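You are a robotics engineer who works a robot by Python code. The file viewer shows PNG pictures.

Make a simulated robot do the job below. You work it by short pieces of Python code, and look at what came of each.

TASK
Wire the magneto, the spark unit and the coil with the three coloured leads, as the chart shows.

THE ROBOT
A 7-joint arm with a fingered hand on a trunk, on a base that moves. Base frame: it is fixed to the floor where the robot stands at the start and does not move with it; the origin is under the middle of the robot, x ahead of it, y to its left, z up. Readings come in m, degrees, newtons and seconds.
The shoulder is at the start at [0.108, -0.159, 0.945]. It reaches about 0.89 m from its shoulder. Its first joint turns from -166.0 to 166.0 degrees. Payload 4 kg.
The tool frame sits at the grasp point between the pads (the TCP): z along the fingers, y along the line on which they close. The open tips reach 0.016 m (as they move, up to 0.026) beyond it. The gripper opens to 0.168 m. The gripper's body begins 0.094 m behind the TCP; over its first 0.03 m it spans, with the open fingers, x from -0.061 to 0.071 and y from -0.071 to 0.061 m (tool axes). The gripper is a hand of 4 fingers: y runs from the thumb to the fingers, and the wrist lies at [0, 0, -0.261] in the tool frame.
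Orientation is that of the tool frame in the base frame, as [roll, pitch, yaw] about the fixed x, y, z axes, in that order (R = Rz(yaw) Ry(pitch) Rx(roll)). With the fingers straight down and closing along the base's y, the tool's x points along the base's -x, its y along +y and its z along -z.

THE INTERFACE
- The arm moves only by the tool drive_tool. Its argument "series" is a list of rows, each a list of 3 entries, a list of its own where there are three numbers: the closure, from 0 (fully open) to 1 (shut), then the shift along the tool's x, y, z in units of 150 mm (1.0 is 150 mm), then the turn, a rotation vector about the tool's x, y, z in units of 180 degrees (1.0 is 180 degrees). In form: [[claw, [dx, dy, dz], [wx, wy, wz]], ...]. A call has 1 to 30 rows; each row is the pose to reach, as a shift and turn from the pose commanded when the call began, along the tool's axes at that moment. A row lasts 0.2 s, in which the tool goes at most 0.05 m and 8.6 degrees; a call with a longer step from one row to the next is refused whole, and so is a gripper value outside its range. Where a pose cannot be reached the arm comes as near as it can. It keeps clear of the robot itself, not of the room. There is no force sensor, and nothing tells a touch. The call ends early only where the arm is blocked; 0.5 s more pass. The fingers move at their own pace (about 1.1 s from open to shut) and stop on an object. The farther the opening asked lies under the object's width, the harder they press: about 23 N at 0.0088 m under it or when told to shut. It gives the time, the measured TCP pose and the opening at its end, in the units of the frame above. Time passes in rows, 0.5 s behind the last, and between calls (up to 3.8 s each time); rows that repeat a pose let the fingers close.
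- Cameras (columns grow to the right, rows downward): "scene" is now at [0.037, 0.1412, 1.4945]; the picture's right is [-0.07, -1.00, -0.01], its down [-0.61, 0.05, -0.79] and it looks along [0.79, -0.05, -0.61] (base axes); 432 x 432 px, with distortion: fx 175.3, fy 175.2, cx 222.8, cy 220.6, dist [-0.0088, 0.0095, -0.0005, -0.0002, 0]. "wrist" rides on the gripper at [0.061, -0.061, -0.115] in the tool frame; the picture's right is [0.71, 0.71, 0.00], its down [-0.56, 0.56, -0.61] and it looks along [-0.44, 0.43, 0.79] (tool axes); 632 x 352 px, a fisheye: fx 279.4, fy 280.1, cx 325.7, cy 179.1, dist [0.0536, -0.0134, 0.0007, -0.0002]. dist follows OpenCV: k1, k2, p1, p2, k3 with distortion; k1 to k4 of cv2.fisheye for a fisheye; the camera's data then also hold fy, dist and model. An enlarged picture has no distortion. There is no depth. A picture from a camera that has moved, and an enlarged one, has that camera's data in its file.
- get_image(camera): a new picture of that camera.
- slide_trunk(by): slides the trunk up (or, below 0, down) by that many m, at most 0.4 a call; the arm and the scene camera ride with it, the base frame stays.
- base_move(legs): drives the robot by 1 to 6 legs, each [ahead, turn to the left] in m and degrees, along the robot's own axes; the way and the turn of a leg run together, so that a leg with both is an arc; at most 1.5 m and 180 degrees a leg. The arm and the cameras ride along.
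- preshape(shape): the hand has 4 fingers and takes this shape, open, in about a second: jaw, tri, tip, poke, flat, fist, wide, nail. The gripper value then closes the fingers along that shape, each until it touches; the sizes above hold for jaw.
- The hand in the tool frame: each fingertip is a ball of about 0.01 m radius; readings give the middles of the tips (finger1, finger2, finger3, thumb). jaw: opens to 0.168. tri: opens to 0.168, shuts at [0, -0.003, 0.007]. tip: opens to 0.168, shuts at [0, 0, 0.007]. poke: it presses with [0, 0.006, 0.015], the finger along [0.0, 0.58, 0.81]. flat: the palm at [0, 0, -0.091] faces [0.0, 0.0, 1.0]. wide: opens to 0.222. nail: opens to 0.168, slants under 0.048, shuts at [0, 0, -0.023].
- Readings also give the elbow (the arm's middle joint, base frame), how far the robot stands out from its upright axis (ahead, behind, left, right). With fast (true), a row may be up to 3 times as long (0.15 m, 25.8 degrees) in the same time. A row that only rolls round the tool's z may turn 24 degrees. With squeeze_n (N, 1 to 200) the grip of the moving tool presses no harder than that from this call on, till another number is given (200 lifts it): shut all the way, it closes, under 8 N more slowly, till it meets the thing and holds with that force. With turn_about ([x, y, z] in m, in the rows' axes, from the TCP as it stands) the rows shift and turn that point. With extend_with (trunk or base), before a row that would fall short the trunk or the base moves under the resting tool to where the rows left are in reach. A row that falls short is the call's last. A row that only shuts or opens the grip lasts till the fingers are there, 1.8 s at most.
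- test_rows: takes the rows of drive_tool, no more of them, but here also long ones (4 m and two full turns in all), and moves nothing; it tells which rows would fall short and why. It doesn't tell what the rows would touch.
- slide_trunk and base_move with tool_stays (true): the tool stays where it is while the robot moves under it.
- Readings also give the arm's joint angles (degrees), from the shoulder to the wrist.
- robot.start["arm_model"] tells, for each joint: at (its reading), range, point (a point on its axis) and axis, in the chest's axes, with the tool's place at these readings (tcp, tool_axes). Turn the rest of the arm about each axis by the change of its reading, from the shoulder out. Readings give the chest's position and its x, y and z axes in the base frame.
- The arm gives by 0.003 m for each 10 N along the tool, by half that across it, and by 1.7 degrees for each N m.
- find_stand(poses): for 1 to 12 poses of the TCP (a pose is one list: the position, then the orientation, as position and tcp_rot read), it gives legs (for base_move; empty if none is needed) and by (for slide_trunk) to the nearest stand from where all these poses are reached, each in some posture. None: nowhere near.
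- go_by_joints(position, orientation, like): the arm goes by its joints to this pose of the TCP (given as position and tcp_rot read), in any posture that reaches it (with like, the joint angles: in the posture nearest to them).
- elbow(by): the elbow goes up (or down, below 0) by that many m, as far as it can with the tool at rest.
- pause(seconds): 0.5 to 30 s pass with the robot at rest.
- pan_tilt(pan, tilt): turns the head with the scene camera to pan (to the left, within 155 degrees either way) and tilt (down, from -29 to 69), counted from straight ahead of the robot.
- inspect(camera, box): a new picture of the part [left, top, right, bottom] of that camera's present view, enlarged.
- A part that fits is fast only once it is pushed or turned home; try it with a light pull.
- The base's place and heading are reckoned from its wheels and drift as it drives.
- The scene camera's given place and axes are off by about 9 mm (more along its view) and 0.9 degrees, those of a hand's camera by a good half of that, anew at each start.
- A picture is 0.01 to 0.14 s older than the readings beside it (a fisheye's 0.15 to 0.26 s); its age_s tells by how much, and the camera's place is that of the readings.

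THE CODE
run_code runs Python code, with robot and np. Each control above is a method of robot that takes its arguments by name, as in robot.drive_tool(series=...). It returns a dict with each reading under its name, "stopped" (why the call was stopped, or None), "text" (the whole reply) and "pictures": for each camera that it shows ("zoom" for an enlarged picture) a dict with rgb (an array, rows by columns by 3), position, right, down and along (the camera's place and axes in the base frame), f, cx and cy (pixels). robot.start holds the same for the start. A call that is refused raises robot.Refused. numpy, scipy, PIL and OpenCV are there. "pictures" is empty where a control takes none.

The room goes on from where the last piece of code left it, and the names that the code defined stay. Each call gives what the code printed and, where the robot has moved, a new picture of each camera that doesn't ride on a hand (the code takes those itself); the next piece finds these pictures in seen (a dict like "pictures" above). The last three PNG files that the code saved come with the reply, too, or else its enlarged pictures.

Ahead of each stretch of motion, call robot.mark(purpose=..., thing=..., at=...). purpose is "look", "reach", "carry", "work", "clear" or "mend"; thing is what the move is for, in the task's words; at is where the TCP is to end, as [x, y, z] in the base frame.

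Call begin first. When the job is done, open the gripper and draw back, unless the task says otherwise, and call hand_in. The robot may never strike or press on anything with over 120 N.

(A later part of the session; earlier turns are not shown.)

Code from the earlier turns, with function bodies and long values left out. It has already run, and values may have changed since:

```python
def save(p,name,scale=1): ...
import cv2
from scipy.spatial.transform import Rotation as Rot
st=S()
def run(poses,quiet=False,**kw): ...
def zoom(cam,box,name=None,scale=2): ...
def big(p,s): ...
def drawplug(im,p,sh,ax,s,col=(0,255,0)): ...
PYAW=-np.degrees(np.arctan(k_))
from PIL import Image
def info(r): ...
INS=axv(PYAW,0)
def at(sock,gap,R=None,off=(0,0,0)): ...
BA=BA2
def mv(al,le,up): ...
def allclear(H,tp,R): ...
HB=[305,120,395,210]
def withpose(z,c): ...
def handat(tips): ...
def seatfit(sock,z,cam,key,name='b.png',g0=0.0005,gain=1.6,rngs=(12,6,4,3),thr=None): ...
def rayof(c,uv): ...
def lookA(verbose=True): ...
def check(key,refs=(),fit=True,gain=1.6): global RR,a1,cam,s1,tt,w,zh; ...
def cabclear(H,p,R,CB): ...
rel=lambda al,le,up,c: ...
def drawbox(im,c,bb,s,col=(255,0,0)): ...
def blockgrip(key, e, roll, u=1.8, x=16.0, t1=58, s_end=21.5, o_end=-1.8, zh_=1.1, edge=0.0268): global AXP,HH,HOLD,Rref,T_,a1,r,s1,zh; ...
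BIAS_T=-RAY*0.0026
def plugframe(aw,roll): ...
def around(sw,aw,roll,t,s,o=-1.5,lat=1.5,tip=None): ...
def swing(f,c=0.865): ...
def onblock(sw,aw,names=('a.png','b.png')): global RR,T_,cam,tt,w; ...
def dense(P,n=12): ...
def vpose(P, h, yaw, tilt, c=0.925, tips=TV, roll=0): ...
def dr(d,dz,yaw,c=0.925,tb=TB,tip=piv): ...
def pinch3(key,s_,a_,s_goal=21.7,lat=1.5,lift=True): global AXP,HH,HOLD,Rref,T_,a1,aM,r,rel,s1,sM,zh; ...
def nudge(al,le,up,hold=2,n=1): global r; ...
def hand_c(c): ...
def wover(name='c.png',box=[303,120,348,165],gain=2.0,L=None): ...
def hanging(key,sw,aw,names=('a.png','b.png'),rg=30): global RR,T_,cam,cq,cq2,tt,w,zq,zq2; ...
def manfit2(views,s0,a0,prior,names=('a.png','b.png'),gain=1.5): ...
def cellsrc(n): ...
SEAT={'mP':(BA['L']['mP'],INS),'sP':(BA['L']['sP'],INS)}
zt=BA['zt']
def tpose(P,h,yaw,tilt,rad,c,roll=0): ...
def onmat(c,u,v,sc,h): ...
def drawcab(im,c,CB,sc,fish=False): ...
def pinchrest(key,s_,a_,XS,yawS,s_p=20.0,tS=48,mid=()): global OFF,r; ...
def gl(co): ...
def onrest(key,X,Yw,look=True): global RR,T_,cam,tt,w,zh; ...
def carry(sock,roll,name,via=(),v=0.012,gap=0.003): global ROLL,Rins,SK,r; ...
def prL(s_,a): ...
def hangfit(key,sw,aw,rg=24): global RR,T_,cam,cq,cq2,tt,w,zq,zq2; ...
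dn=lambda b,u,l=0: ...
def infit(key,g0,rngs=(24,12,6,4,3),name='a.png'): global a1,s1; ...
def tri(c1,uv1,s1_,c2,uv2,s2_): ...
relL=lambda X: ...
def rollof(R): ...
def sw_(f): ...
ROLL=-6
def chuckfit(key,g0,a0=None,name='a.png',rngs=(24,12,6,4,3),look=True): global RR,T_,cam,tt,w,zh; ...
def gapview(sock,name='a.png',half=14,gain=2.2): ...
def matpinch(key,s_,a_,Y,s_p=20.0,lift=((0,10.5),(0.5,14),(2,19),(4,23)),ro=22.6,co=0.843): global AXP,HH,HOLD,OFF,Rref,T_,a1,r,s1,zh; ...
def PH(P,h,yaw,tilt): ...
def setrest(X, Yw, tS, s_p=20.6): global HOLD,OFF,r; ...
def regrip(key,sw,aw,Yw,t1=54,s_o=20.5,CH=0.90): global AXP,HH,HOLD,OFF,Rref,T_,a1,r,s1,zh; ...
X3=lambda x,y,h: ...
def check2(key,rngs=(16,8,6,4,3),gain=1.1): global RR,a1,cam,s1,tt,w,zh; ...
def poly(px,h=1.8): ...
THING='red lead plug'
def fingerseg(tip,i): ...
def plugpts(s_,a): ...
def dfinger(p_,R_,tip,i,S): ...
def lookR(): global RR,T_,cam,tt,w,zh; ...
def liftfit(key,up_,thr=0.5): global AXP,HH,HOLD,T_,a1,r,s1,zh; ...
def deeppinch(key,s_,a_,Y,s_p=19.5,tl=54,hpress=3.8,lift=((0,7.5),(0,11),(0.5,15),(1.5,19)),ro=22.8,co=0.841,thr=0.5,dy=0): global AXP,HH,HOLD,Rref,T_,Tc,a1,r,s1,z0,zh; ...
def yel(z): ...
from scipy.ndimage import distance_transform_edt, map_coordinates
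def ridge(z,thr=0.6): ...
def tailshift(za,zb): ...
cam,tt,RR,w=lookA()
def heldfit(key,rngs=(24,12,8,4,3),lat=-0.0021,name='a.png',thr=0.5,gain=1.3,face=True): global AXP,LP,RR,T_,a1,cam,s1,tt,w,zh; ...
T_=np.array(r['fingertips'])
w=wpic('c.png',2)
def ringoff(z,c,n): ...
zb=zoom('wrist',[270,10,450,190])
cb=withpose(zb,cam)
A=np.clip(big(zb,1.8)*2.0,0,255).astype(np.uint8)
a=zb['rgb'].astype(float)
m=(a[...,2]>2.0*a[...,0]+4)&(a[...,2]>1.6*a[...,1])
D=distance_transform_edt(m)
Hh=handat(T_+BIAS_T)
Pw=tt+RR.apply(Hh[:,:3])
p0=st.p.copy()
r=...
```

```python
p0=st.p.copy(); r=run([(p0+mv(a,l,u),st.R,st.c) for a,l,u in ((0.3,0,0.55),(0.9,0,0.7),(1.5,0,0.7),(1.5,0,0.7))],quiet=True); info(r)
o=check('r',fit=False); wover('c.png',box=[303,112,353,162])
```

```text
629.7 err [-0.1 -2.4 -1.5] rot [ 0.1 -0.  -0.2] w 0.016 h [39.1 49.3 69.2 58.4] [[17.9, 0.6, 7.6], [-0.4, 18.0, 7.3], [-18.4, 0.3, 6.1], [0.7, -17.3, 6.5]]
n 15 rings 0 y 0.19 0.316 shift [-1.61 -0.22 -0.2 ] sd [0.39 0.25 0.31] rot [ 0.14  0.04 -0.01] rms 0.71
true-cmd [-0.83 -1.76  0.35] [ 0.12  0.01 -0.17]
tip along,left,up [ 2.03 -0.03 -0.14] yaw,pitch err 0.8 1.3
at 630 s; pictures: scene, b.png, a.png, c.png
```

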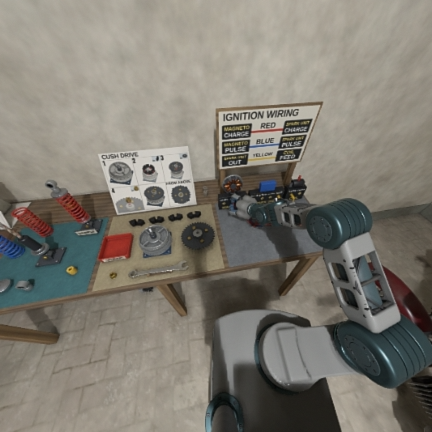

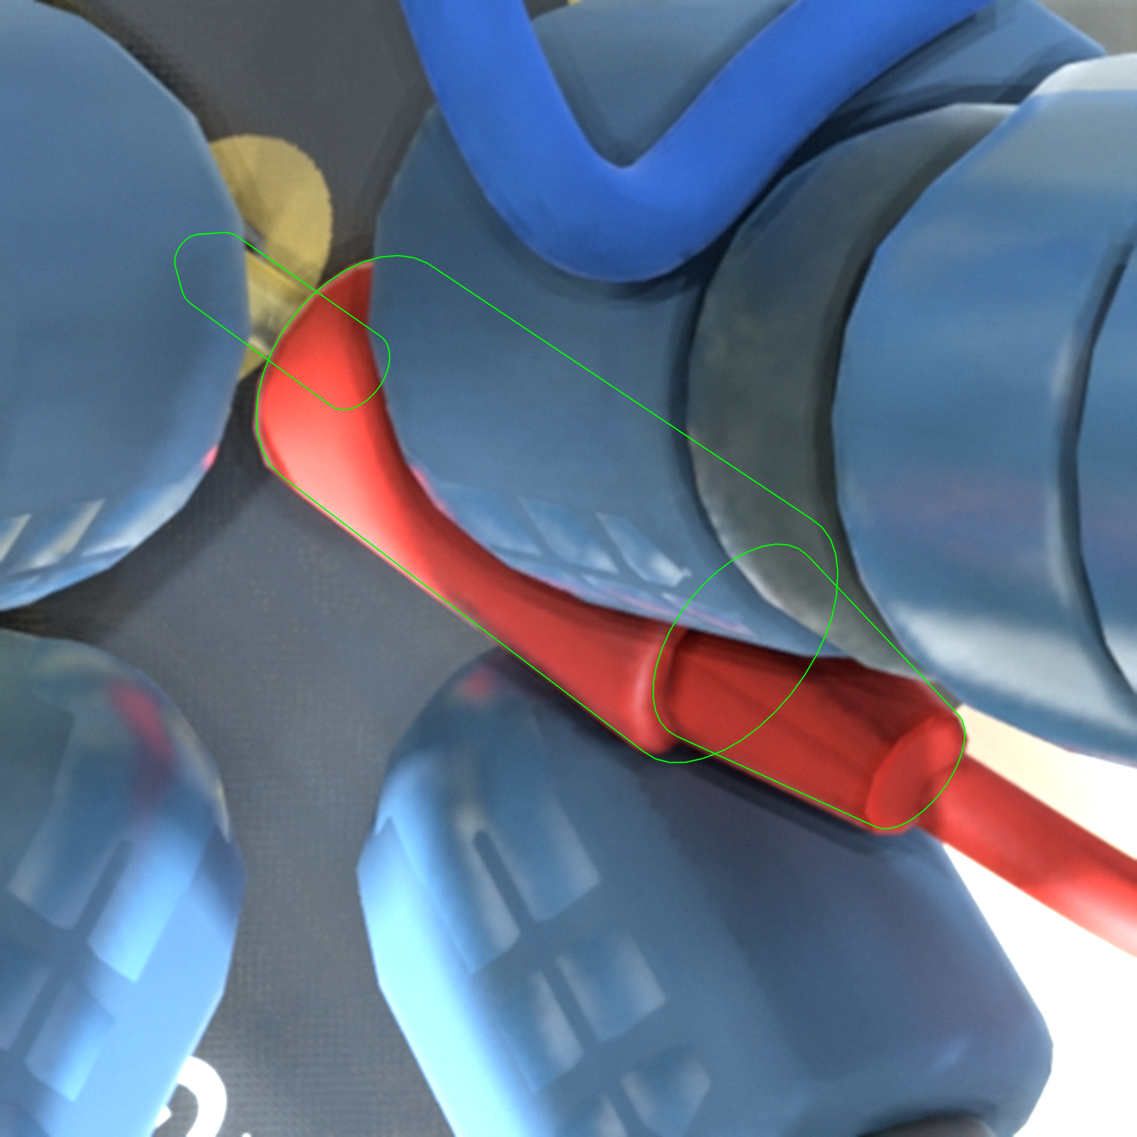

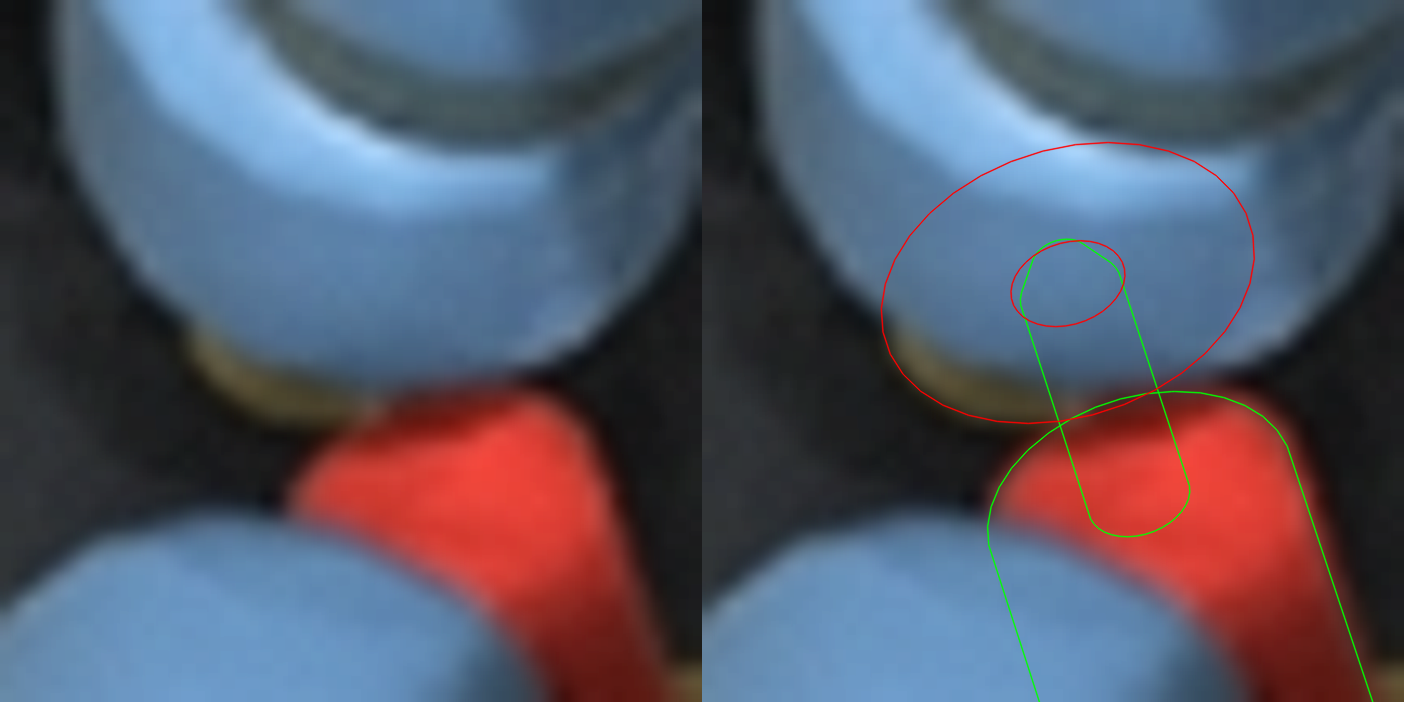

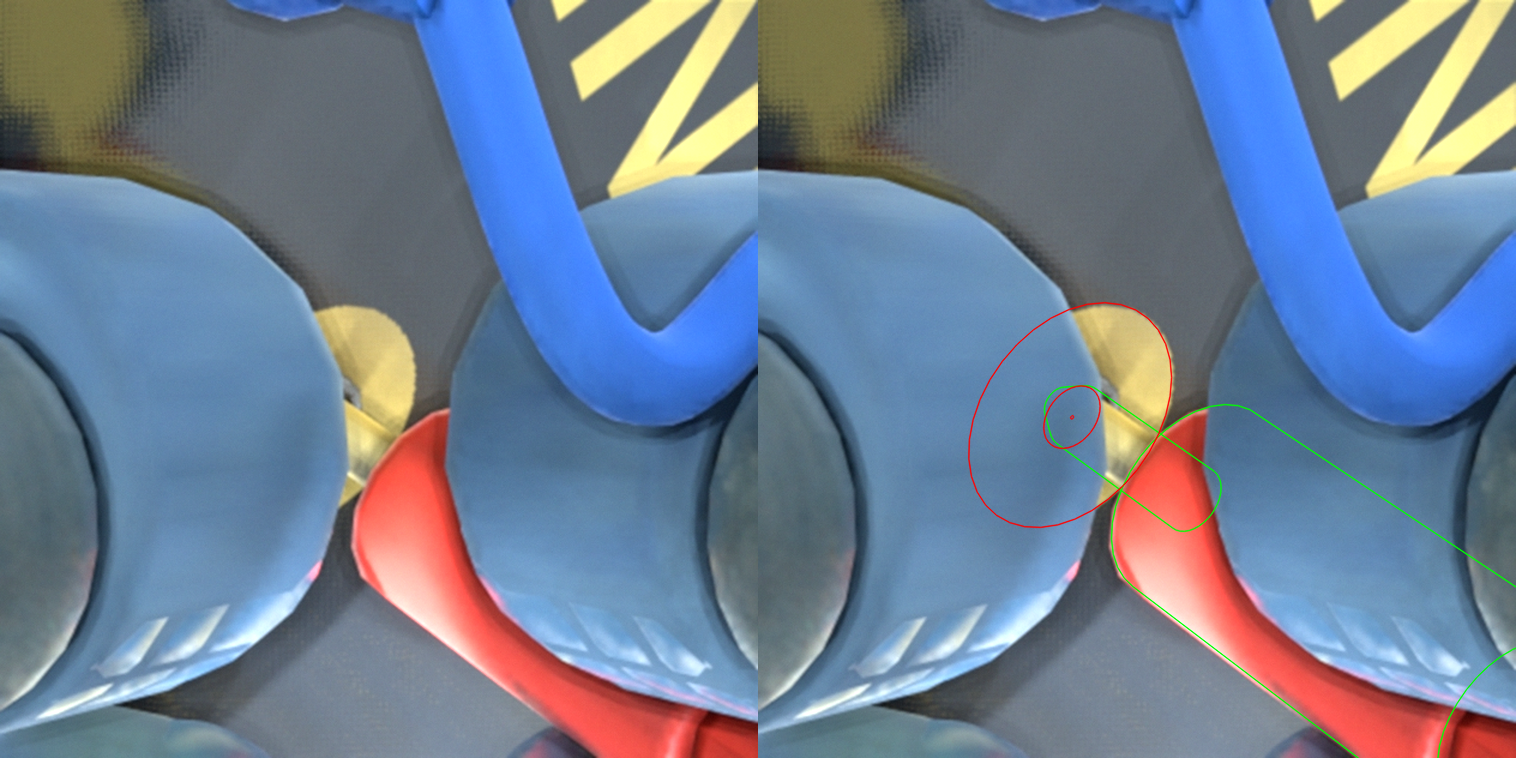

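```python
p0=st.p.copy()
rows=[(p0+mv(a,l,u),st.R,0.95) for a,l,u in ((0.4,0,-0.55),(1.1,0,-1.05),(2.6,0,-1.25),(4.3,0,-1.3),(6,0,-1.3),(7.6,0,-1.3),(7.6,0,-1.3))]
r=run(rows,quiet=True,squeeze_n=18); info(r)
s_,a_=chuckfit('r',7.0); print('true-cmd',((tt-st.p)*1e3).round(2), allclear(handat(T_+BIAS_T),tt,RR)); save(w,'b.png',2)
```

```text
636.1 err [-3.1 -1.7  0.7] rot [-0.   0.2 -0.1] w 0.0146 h [41.6 50.  64.6 58.5] [[16.7, 0.1, 6.8], [0.6, 16.7, 6.8], [-9.2, 0.0, 2.5], [0.9, -9.3, 3.5]]
n 15 rings 0 y 0.19 0.316 shift [-0.38  0.6   1.39] sd [0.39 0.25 0.31] rot [0.15 0.02 0.06] rms 0.58
true-cmd [-3.25 -0.51  1.42] [ 0.16  0.31 -0.06]
sh [1054.86  251.55  847.48] yaw,pitch [-1.5  1. ] sd [0.43 0.3  0.16 0.95 0.49] n 45 rms 0.071 tip [1068.25  251.2   847.72] s23 [1031.87  252.15  847.07]
gap 6.8 yaw,pitch err -0.4 1.0 balls s [np.float64(20.3), np.float64(21.3), np.float64(13.3), np.float64(12.4)]
true-cmd [-3.25 -0.51  1.42] {'mag': np.float64(8.4)}
at 636 s; pictures: scene, a.png, b.png
```

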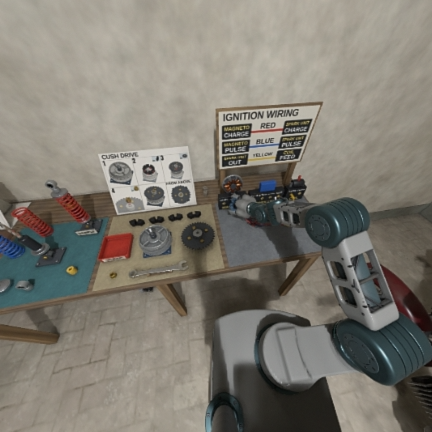

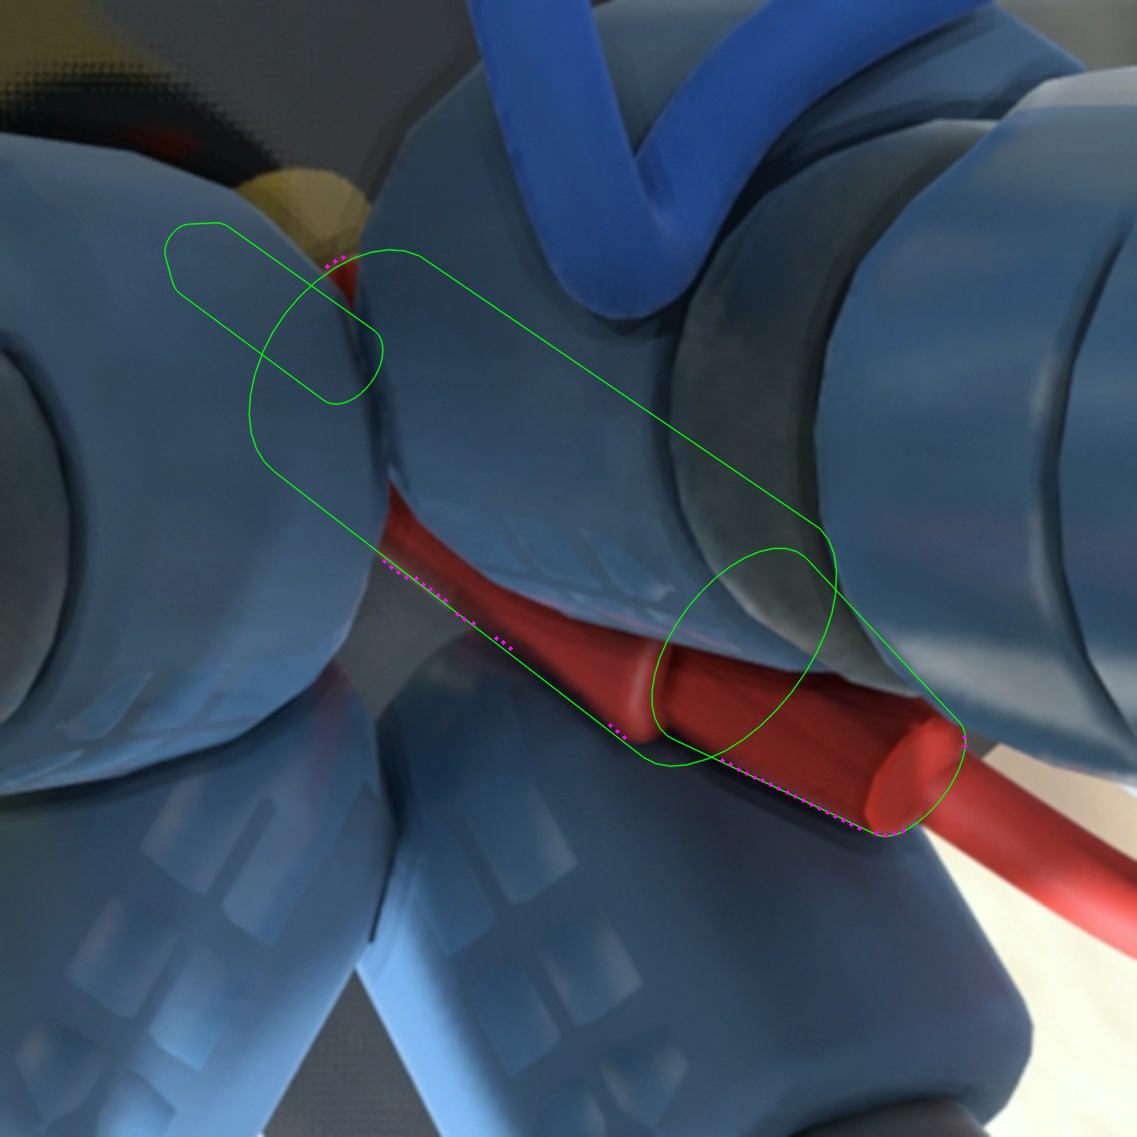

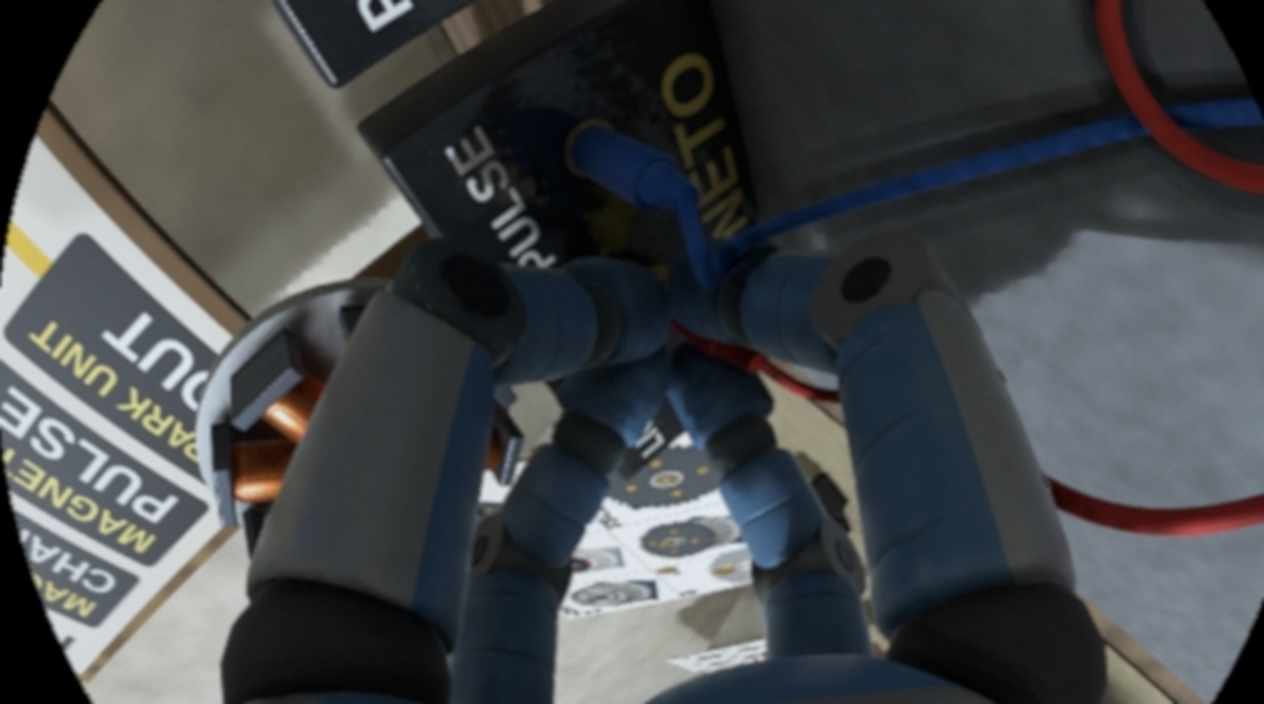

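```python
p0=st.p.copy()
r=run([(p0+mv(a,0,0.1*min(1,a/4)),st.R,0.95) for a in (1,2.6,4.4,6.2,8,9.6,10.6,10.6)],quiet=True,squeeze_n=18); info(r)
s_,a_=chuckfit('r',0.4); print('true-cmd',((tt-st.p)*1e3).round(2), allclear(handat(T_+BIAS_T),tt,RR)); save(w,'b.png',2)
```

```text
637.8 err [-5.9 -1.   0.3] rot [0.  0.6 0. ] w 0.0147 h [41.7 49.7 64.3 58.2] [[17.1, -0.3, 5.7], [0.6, 16.7, 6.8], [-9.2, 0.0, 2.5], [0.9, -9.3, 3.5]]
n 13 rings 0 y 0.19 0.316 shift [-0.07  0.52  1.11] sd [0.38 0.24 0.31] rot [ 0.06  0.07 -0.01] rms 0.71
true-cmd [-6.6  -0.76  1.6 ] [0.16 0.71 0.13]
sh [1061.35  251.48  847.73] yaw,pitch [-1.2  0.7] sd [0.37 0.28 0.12 0.97 0.44] n 46 rms 0.05 tip [1074.75  251.19  847.89] s23 [1038.36  251.98  847.46]
gap 0.31 yaw,pitch err -0.1 0.7 balls s [np.float64(20.6), np.float64(20.7), np.float64(12.6), np.float64(11.7)]
true-cmd [-6.6  -0.76  1.6 ] {'mag': np.float64(1.1), 'stator': np.float64(17.0)}
at 640 s; pictures: scene, a.png, b.png
```

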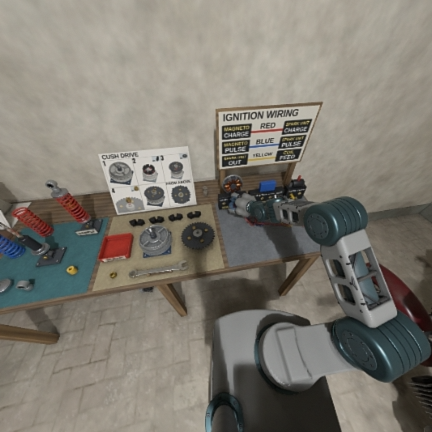

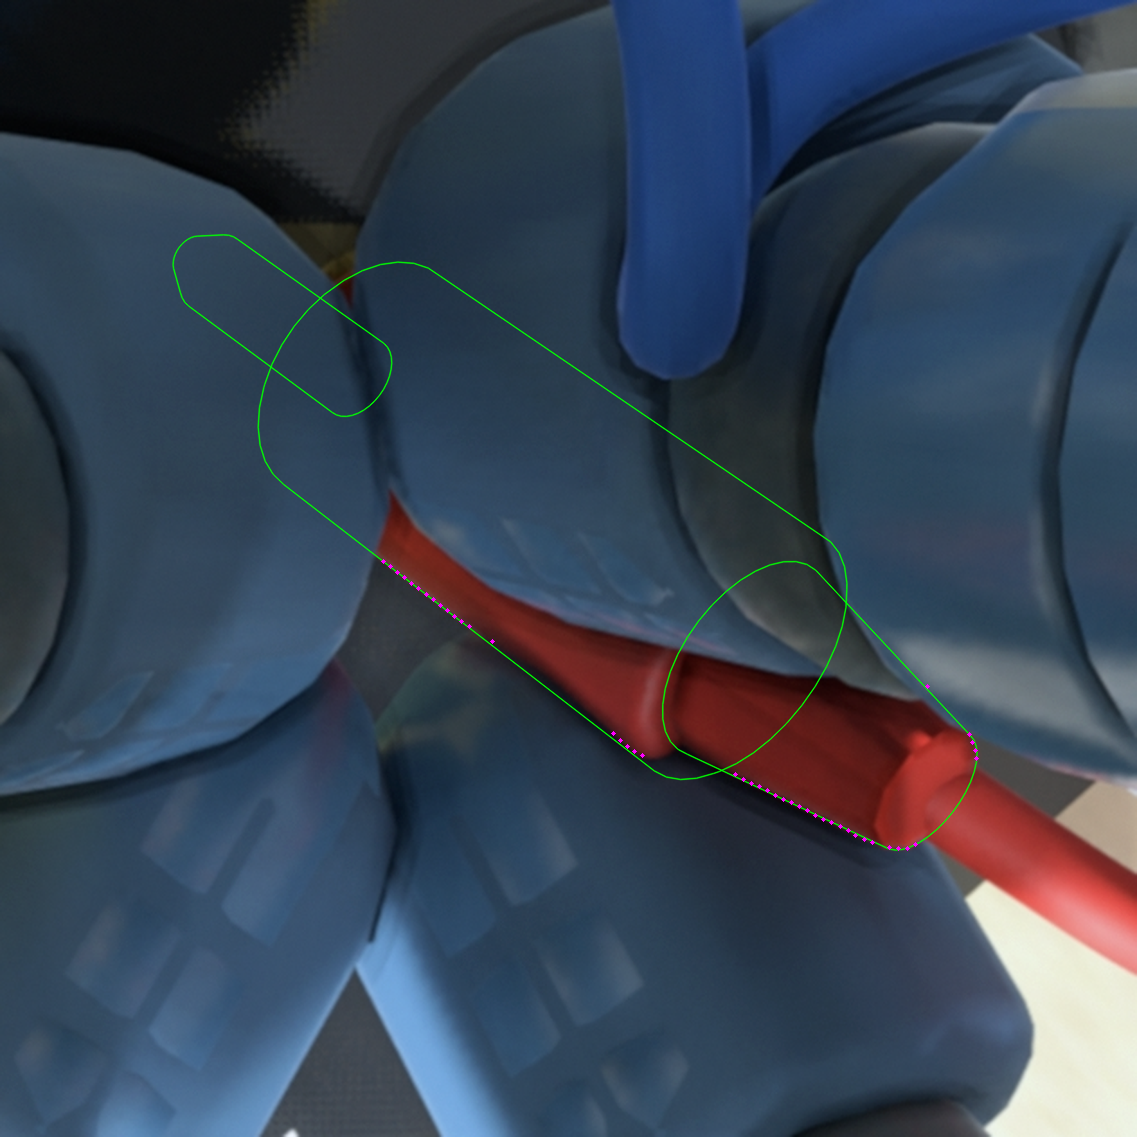

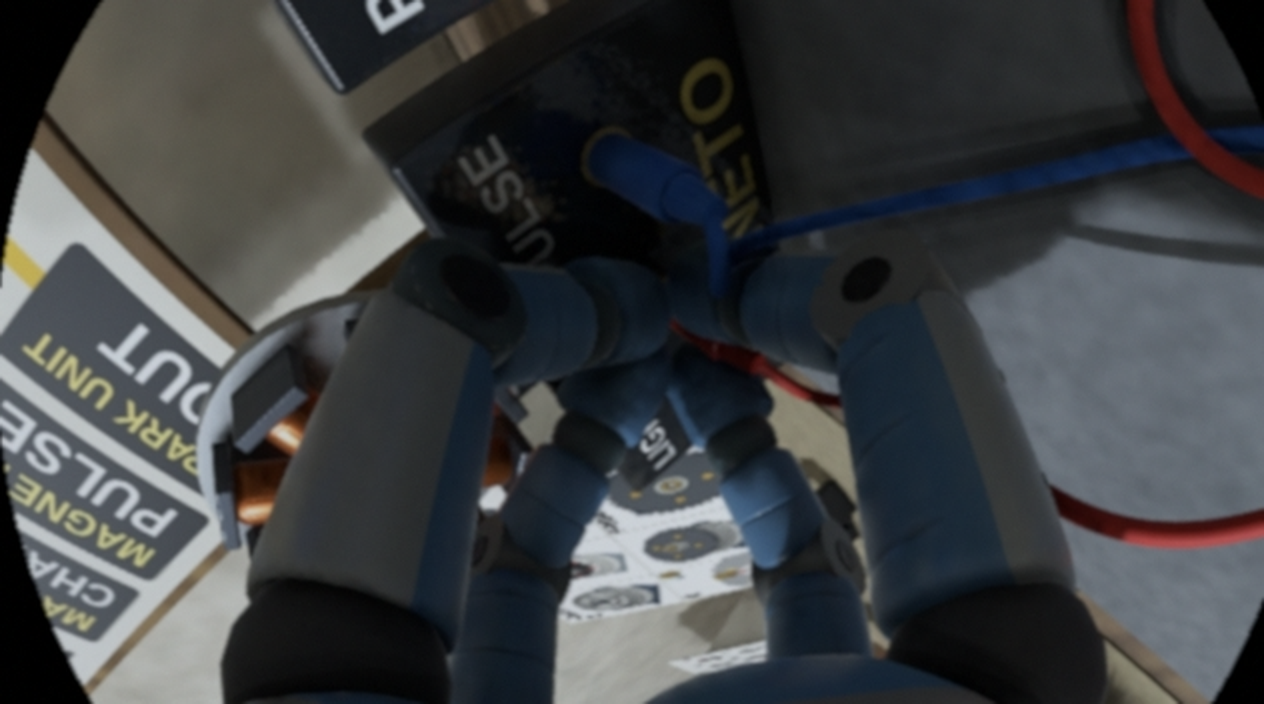

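```python
p0=st.p.copy()
r=run([(p0+mv(a,0,0),st.R,0.95) for a in (0.8,1.4,1.4)],quiet=True); info(r)
s_,a_=chuckfit('r',0.2,name='b.png'); print('true-cmd',((tt-st.p)*1e3).round(2), allclear(handat(T_+BIAS_T),tt,RR)); lag=-(tt-st.p)@INS*1e3; tA=tt.copy()
assert (BA['L']['mC']-s_)@INS<0.0007
p0=st.p.copy(); back=lag-0.8+2.4
robot.mark(purpose='work',thing=THING+', light pull',at=list(p0+mv(-back,0,0)))
r=run([(p0+mv(-back*f,0,0.2*f),st.R,st.c) for f in (0.25,0.6,0.9,1,1)],quiet=True); info(r)
s_,a_=chuckfit('r',0.2); print('hand moved back',round(-(tt-tA)@INS*1e3,2))
```

```text
642.9 err [-7.1 -1.   0.5] rot [-0.   0.7 -0. ] w 0.0147 h [42.4 51.3 64.5 58.4] [[15.9, 0.4, 6.2], [-0.5, 16.0, 6.2], [-9.2, 0.0, 2.5], [0.9, -9.3, 3.5]]
n 14 rings 0 y 0.19 0.316 shift [0.08 0.69 1.06] sd [0.38 0.23 0.31] rot [ 0.07  0.1  -0.08] rms 0.7
true-cmd [-7.54 -0.69  1.71] [0.16 0.8  0.05]
sh [1061.65  251.47  847.74] yaw,pitch [-1.3  0.3] sd [0.37 0.28 0.12 0.97 0.44] n 45 rms 0.049 tip [1075.05  251.18  847.81] s23 [1038.66  251.97  847.61]
gap 0.01 yaw,pitch err -0.1 0.3 balls s [np.float64(19.9), np.float64(20.3), np.float64(12.6), np.float64(11.7)]
true-cmd [-7.54 -0.69  1.71] {'mag': np.float64(0.6), 'stator': np.float64(16.5)}
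646.4 err [ 0.4 -0.6  1.4] rot [ 0.1 -0.1 -0.1] w 0.0146 h [43.4 51.8 65.7 59.5] [[15.9, 0.4, 6.2], [-0.5, 15.8, 7.5], [-9.2, 0.0, 2.5], [0.9, -9.3, 3.5]]
n 16 rings 0 y 0.19 0.316 shift [-0.48  0.88  1.31] sd [0.36 0.23 0.3 ] rot [ 0.16  0.18 -0.07] rms 0.71
true-cmd [ 0.37 -0.92  1.95] [ 0.18  0.15 -0.23]
sh [1061.71  251.53  847.96] yaw,pitch [-1.2  0.2] sd [0.35 0.27 0.12 0.81 0.39] n 43 rms 0.041 tip [1075.11  251.24  848.01] s23 [1038.71  252.03  847.86]
gap -0.05 yaw,pitch err -0.1 0.2 balls s [np.float64(21.0), np.float64(20.3), np.float64(13.9), np.float64(13.0)]
hand moved back 1.21
at 649 s; pictures: scene, b.png, a.png
```

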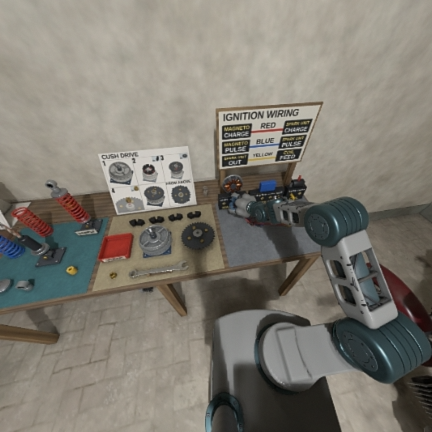

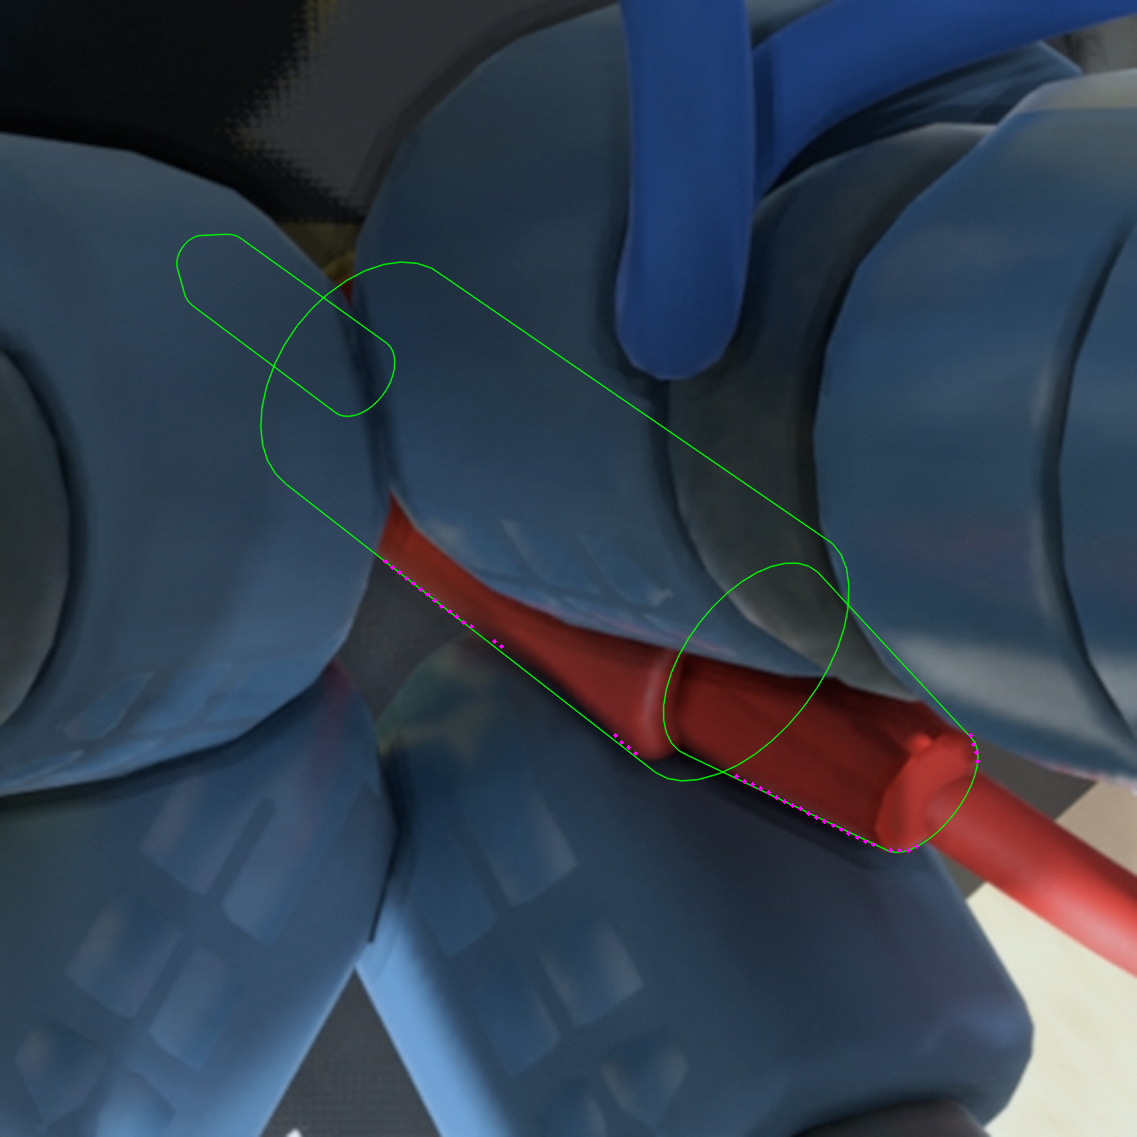

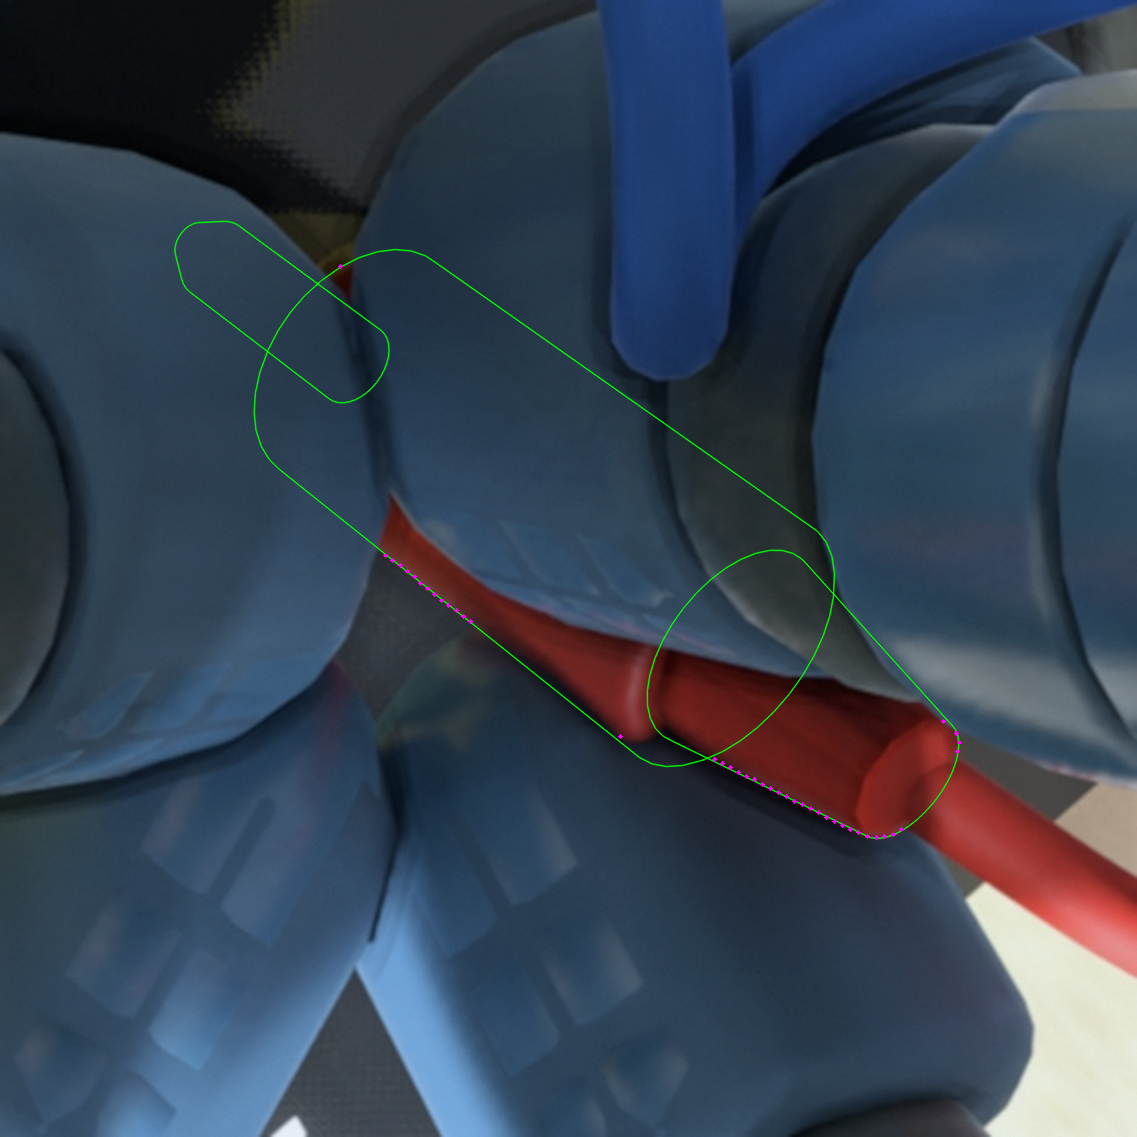

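```python
up=Rot.from_euler('z',PYAW,degrees=True).apply(Rot.from_euler('x',-ROLL,degrees=True).apply([0,0,1.])); p=st.p.copy(); HOLD=None
rows=[(p+mv(0.6,0,0),st.R,0.88),(p+mv(-2.5,0,0),st.R,0.865),(p+mv(-7,0,0)+up*0.0008,st.R,0.845),(p+mv(-10,0,0)+up*0.002,st.R,0.84)]
robot.mark(purpose='clear',thing=THING,at=list(rows[-1][0]))
r=run(rows,quiet=True,squeeze_n=200); info(r)
cam,tt,RR,w=lookA(); zh=zoom('wrist',HB); T_=np.array(r['fingertips'])
seatfit('mC',zh,cam,'r',name='b.png',rngs=(16,8,6,4),gain=1.3,thr=0.5); gapview('mC','a.png'); save(w,'c.png',2); SEAT['mC']=(BA['L']['mC'],INS)
```

```text
650.8 err [-0.8 -2.4  0.2] rot [-0.  -0.  -0.2] w 0.0265 h [46.6 53.  71.7 62. ] [[14.7, -0.5, 3.6], [0.3, 17.6, 4.1], [-17.4, 0.3, 4.6], [0.9, -19.3, 5.2]]
n 16 rings 0 y 0.153 0.316 shift [-1.    0.2   1.19] sd [0.37 0.24 0.31] rot [ 0.18  0.13 -0.07] rms 0.64
true-cmd [-0.21 -2.12  0.52] [ 0.11  0.16 -0.25]
shoulder along,left,up [-0.16 -0.16 -0.28] yaw,pitch 0.2 0.5
at 651 s; pictures: scene, b.png, a.png, c.png
```

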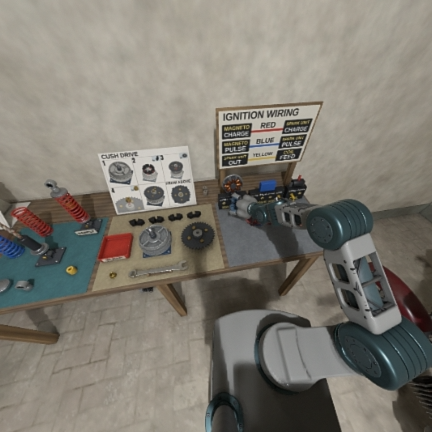

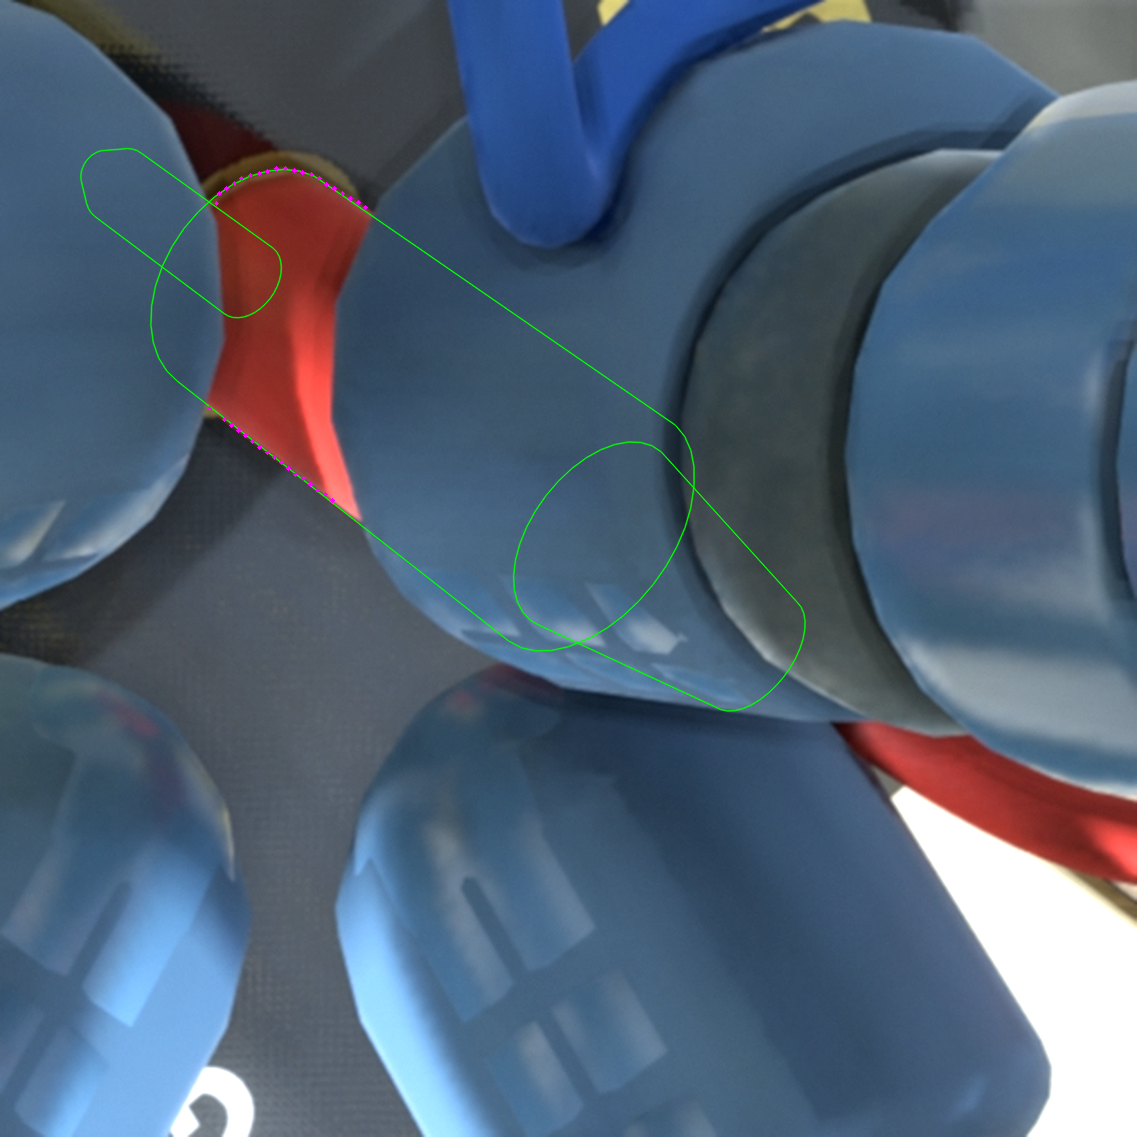

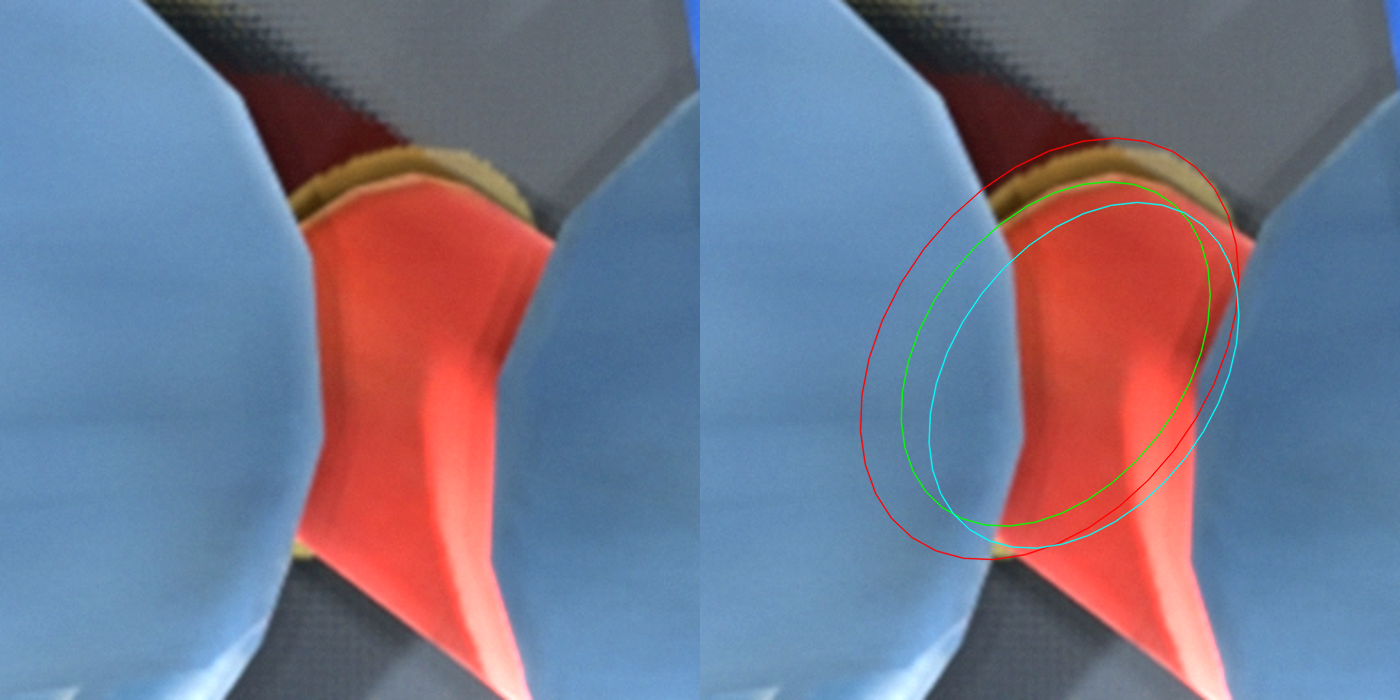

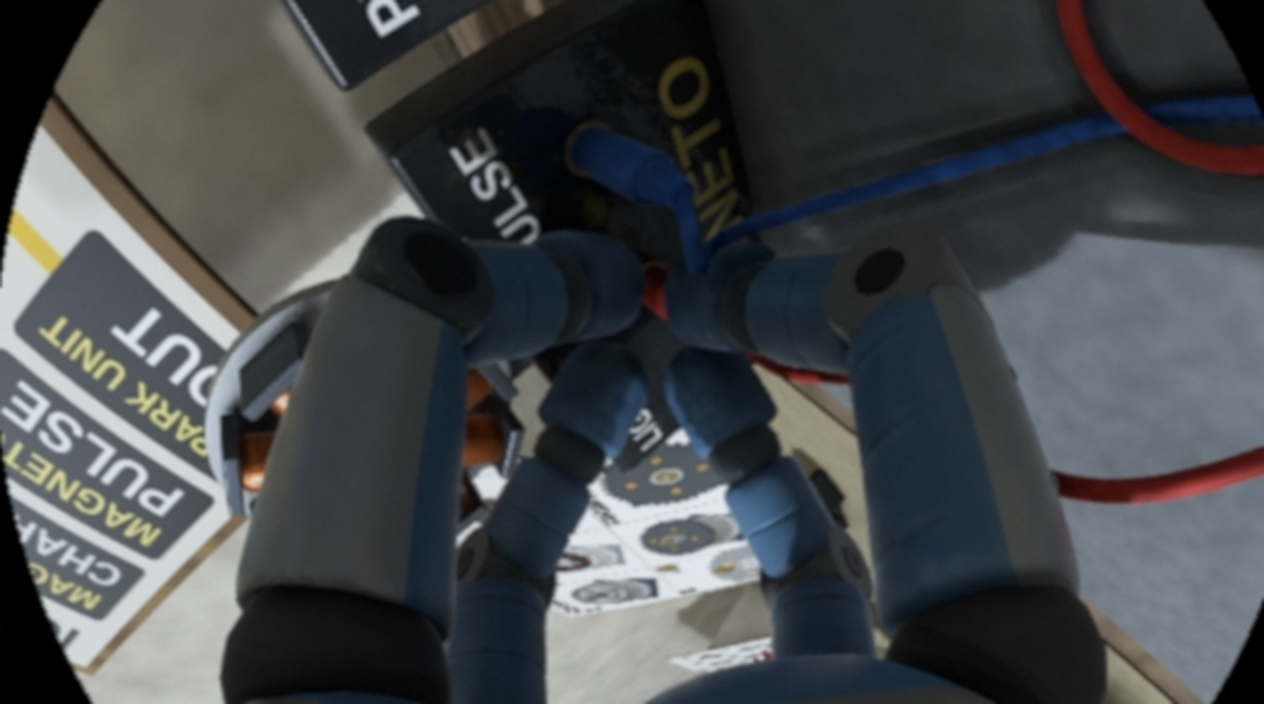

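```python
p=st.p.copy()
rows=[(p+mv(-1.5,0,0),st.R,0.80),(p+mv(-4,0,0)+up*0.002,st.R,0.80),(p+mv(-7,0,0)+up*0.008,st.R,0.80),(p+mv(-10,0,0)+up*0.016,st.R,0.80)]
robot.mark(purpose='clear',thing=THING,at=list(rows[-1][0]))
r=run(rows,quiet=True,squeeze_n=200); info(r)
cam,tt,RR,w=lookA(); zh=zoom('wrist',[290,70,400,180]); T_=np.array(r['fingertips']); save(w,'c.png',2)
try: seatfit('mC',zh,cam,'r',name='b.png',rngs=(16,8,6,4),gain=1.3,thr=0.5)
except Exception as ex: save(zh,'b.png',1.8)
zoom('scene',[225,175,315,265],'a.png',2.8)
```

```text
652.0 err [ 1.1 -1.5  1.1] rot [ 0.   0.  -0.2] w 0.0326 h [51.4 64.9 93.1 79.3] [[25.9, 0.0, 6.9], [0.2, 26.7, 6.9], [-25.3, 0.3, 5.7], [-0.1, -26.2, 7.1]]
n 25 rings 1 y 0.19 0.316 shift [ 0.59  2.1  -3.18] sd [0.35 0.22 0.35] rot [ 0.15  0.26 -0.11] rms 0.66
true-cmd [ 1.46 -1.23 -1.61] [ 0.16  0.12 -0.27]
shoulder along,left,up [ 1.43 -0.28 -0.3 ] yaw,pitch 0.2 0.5
at 652 s; pictures: scene, c.png, b.png, a.png
```

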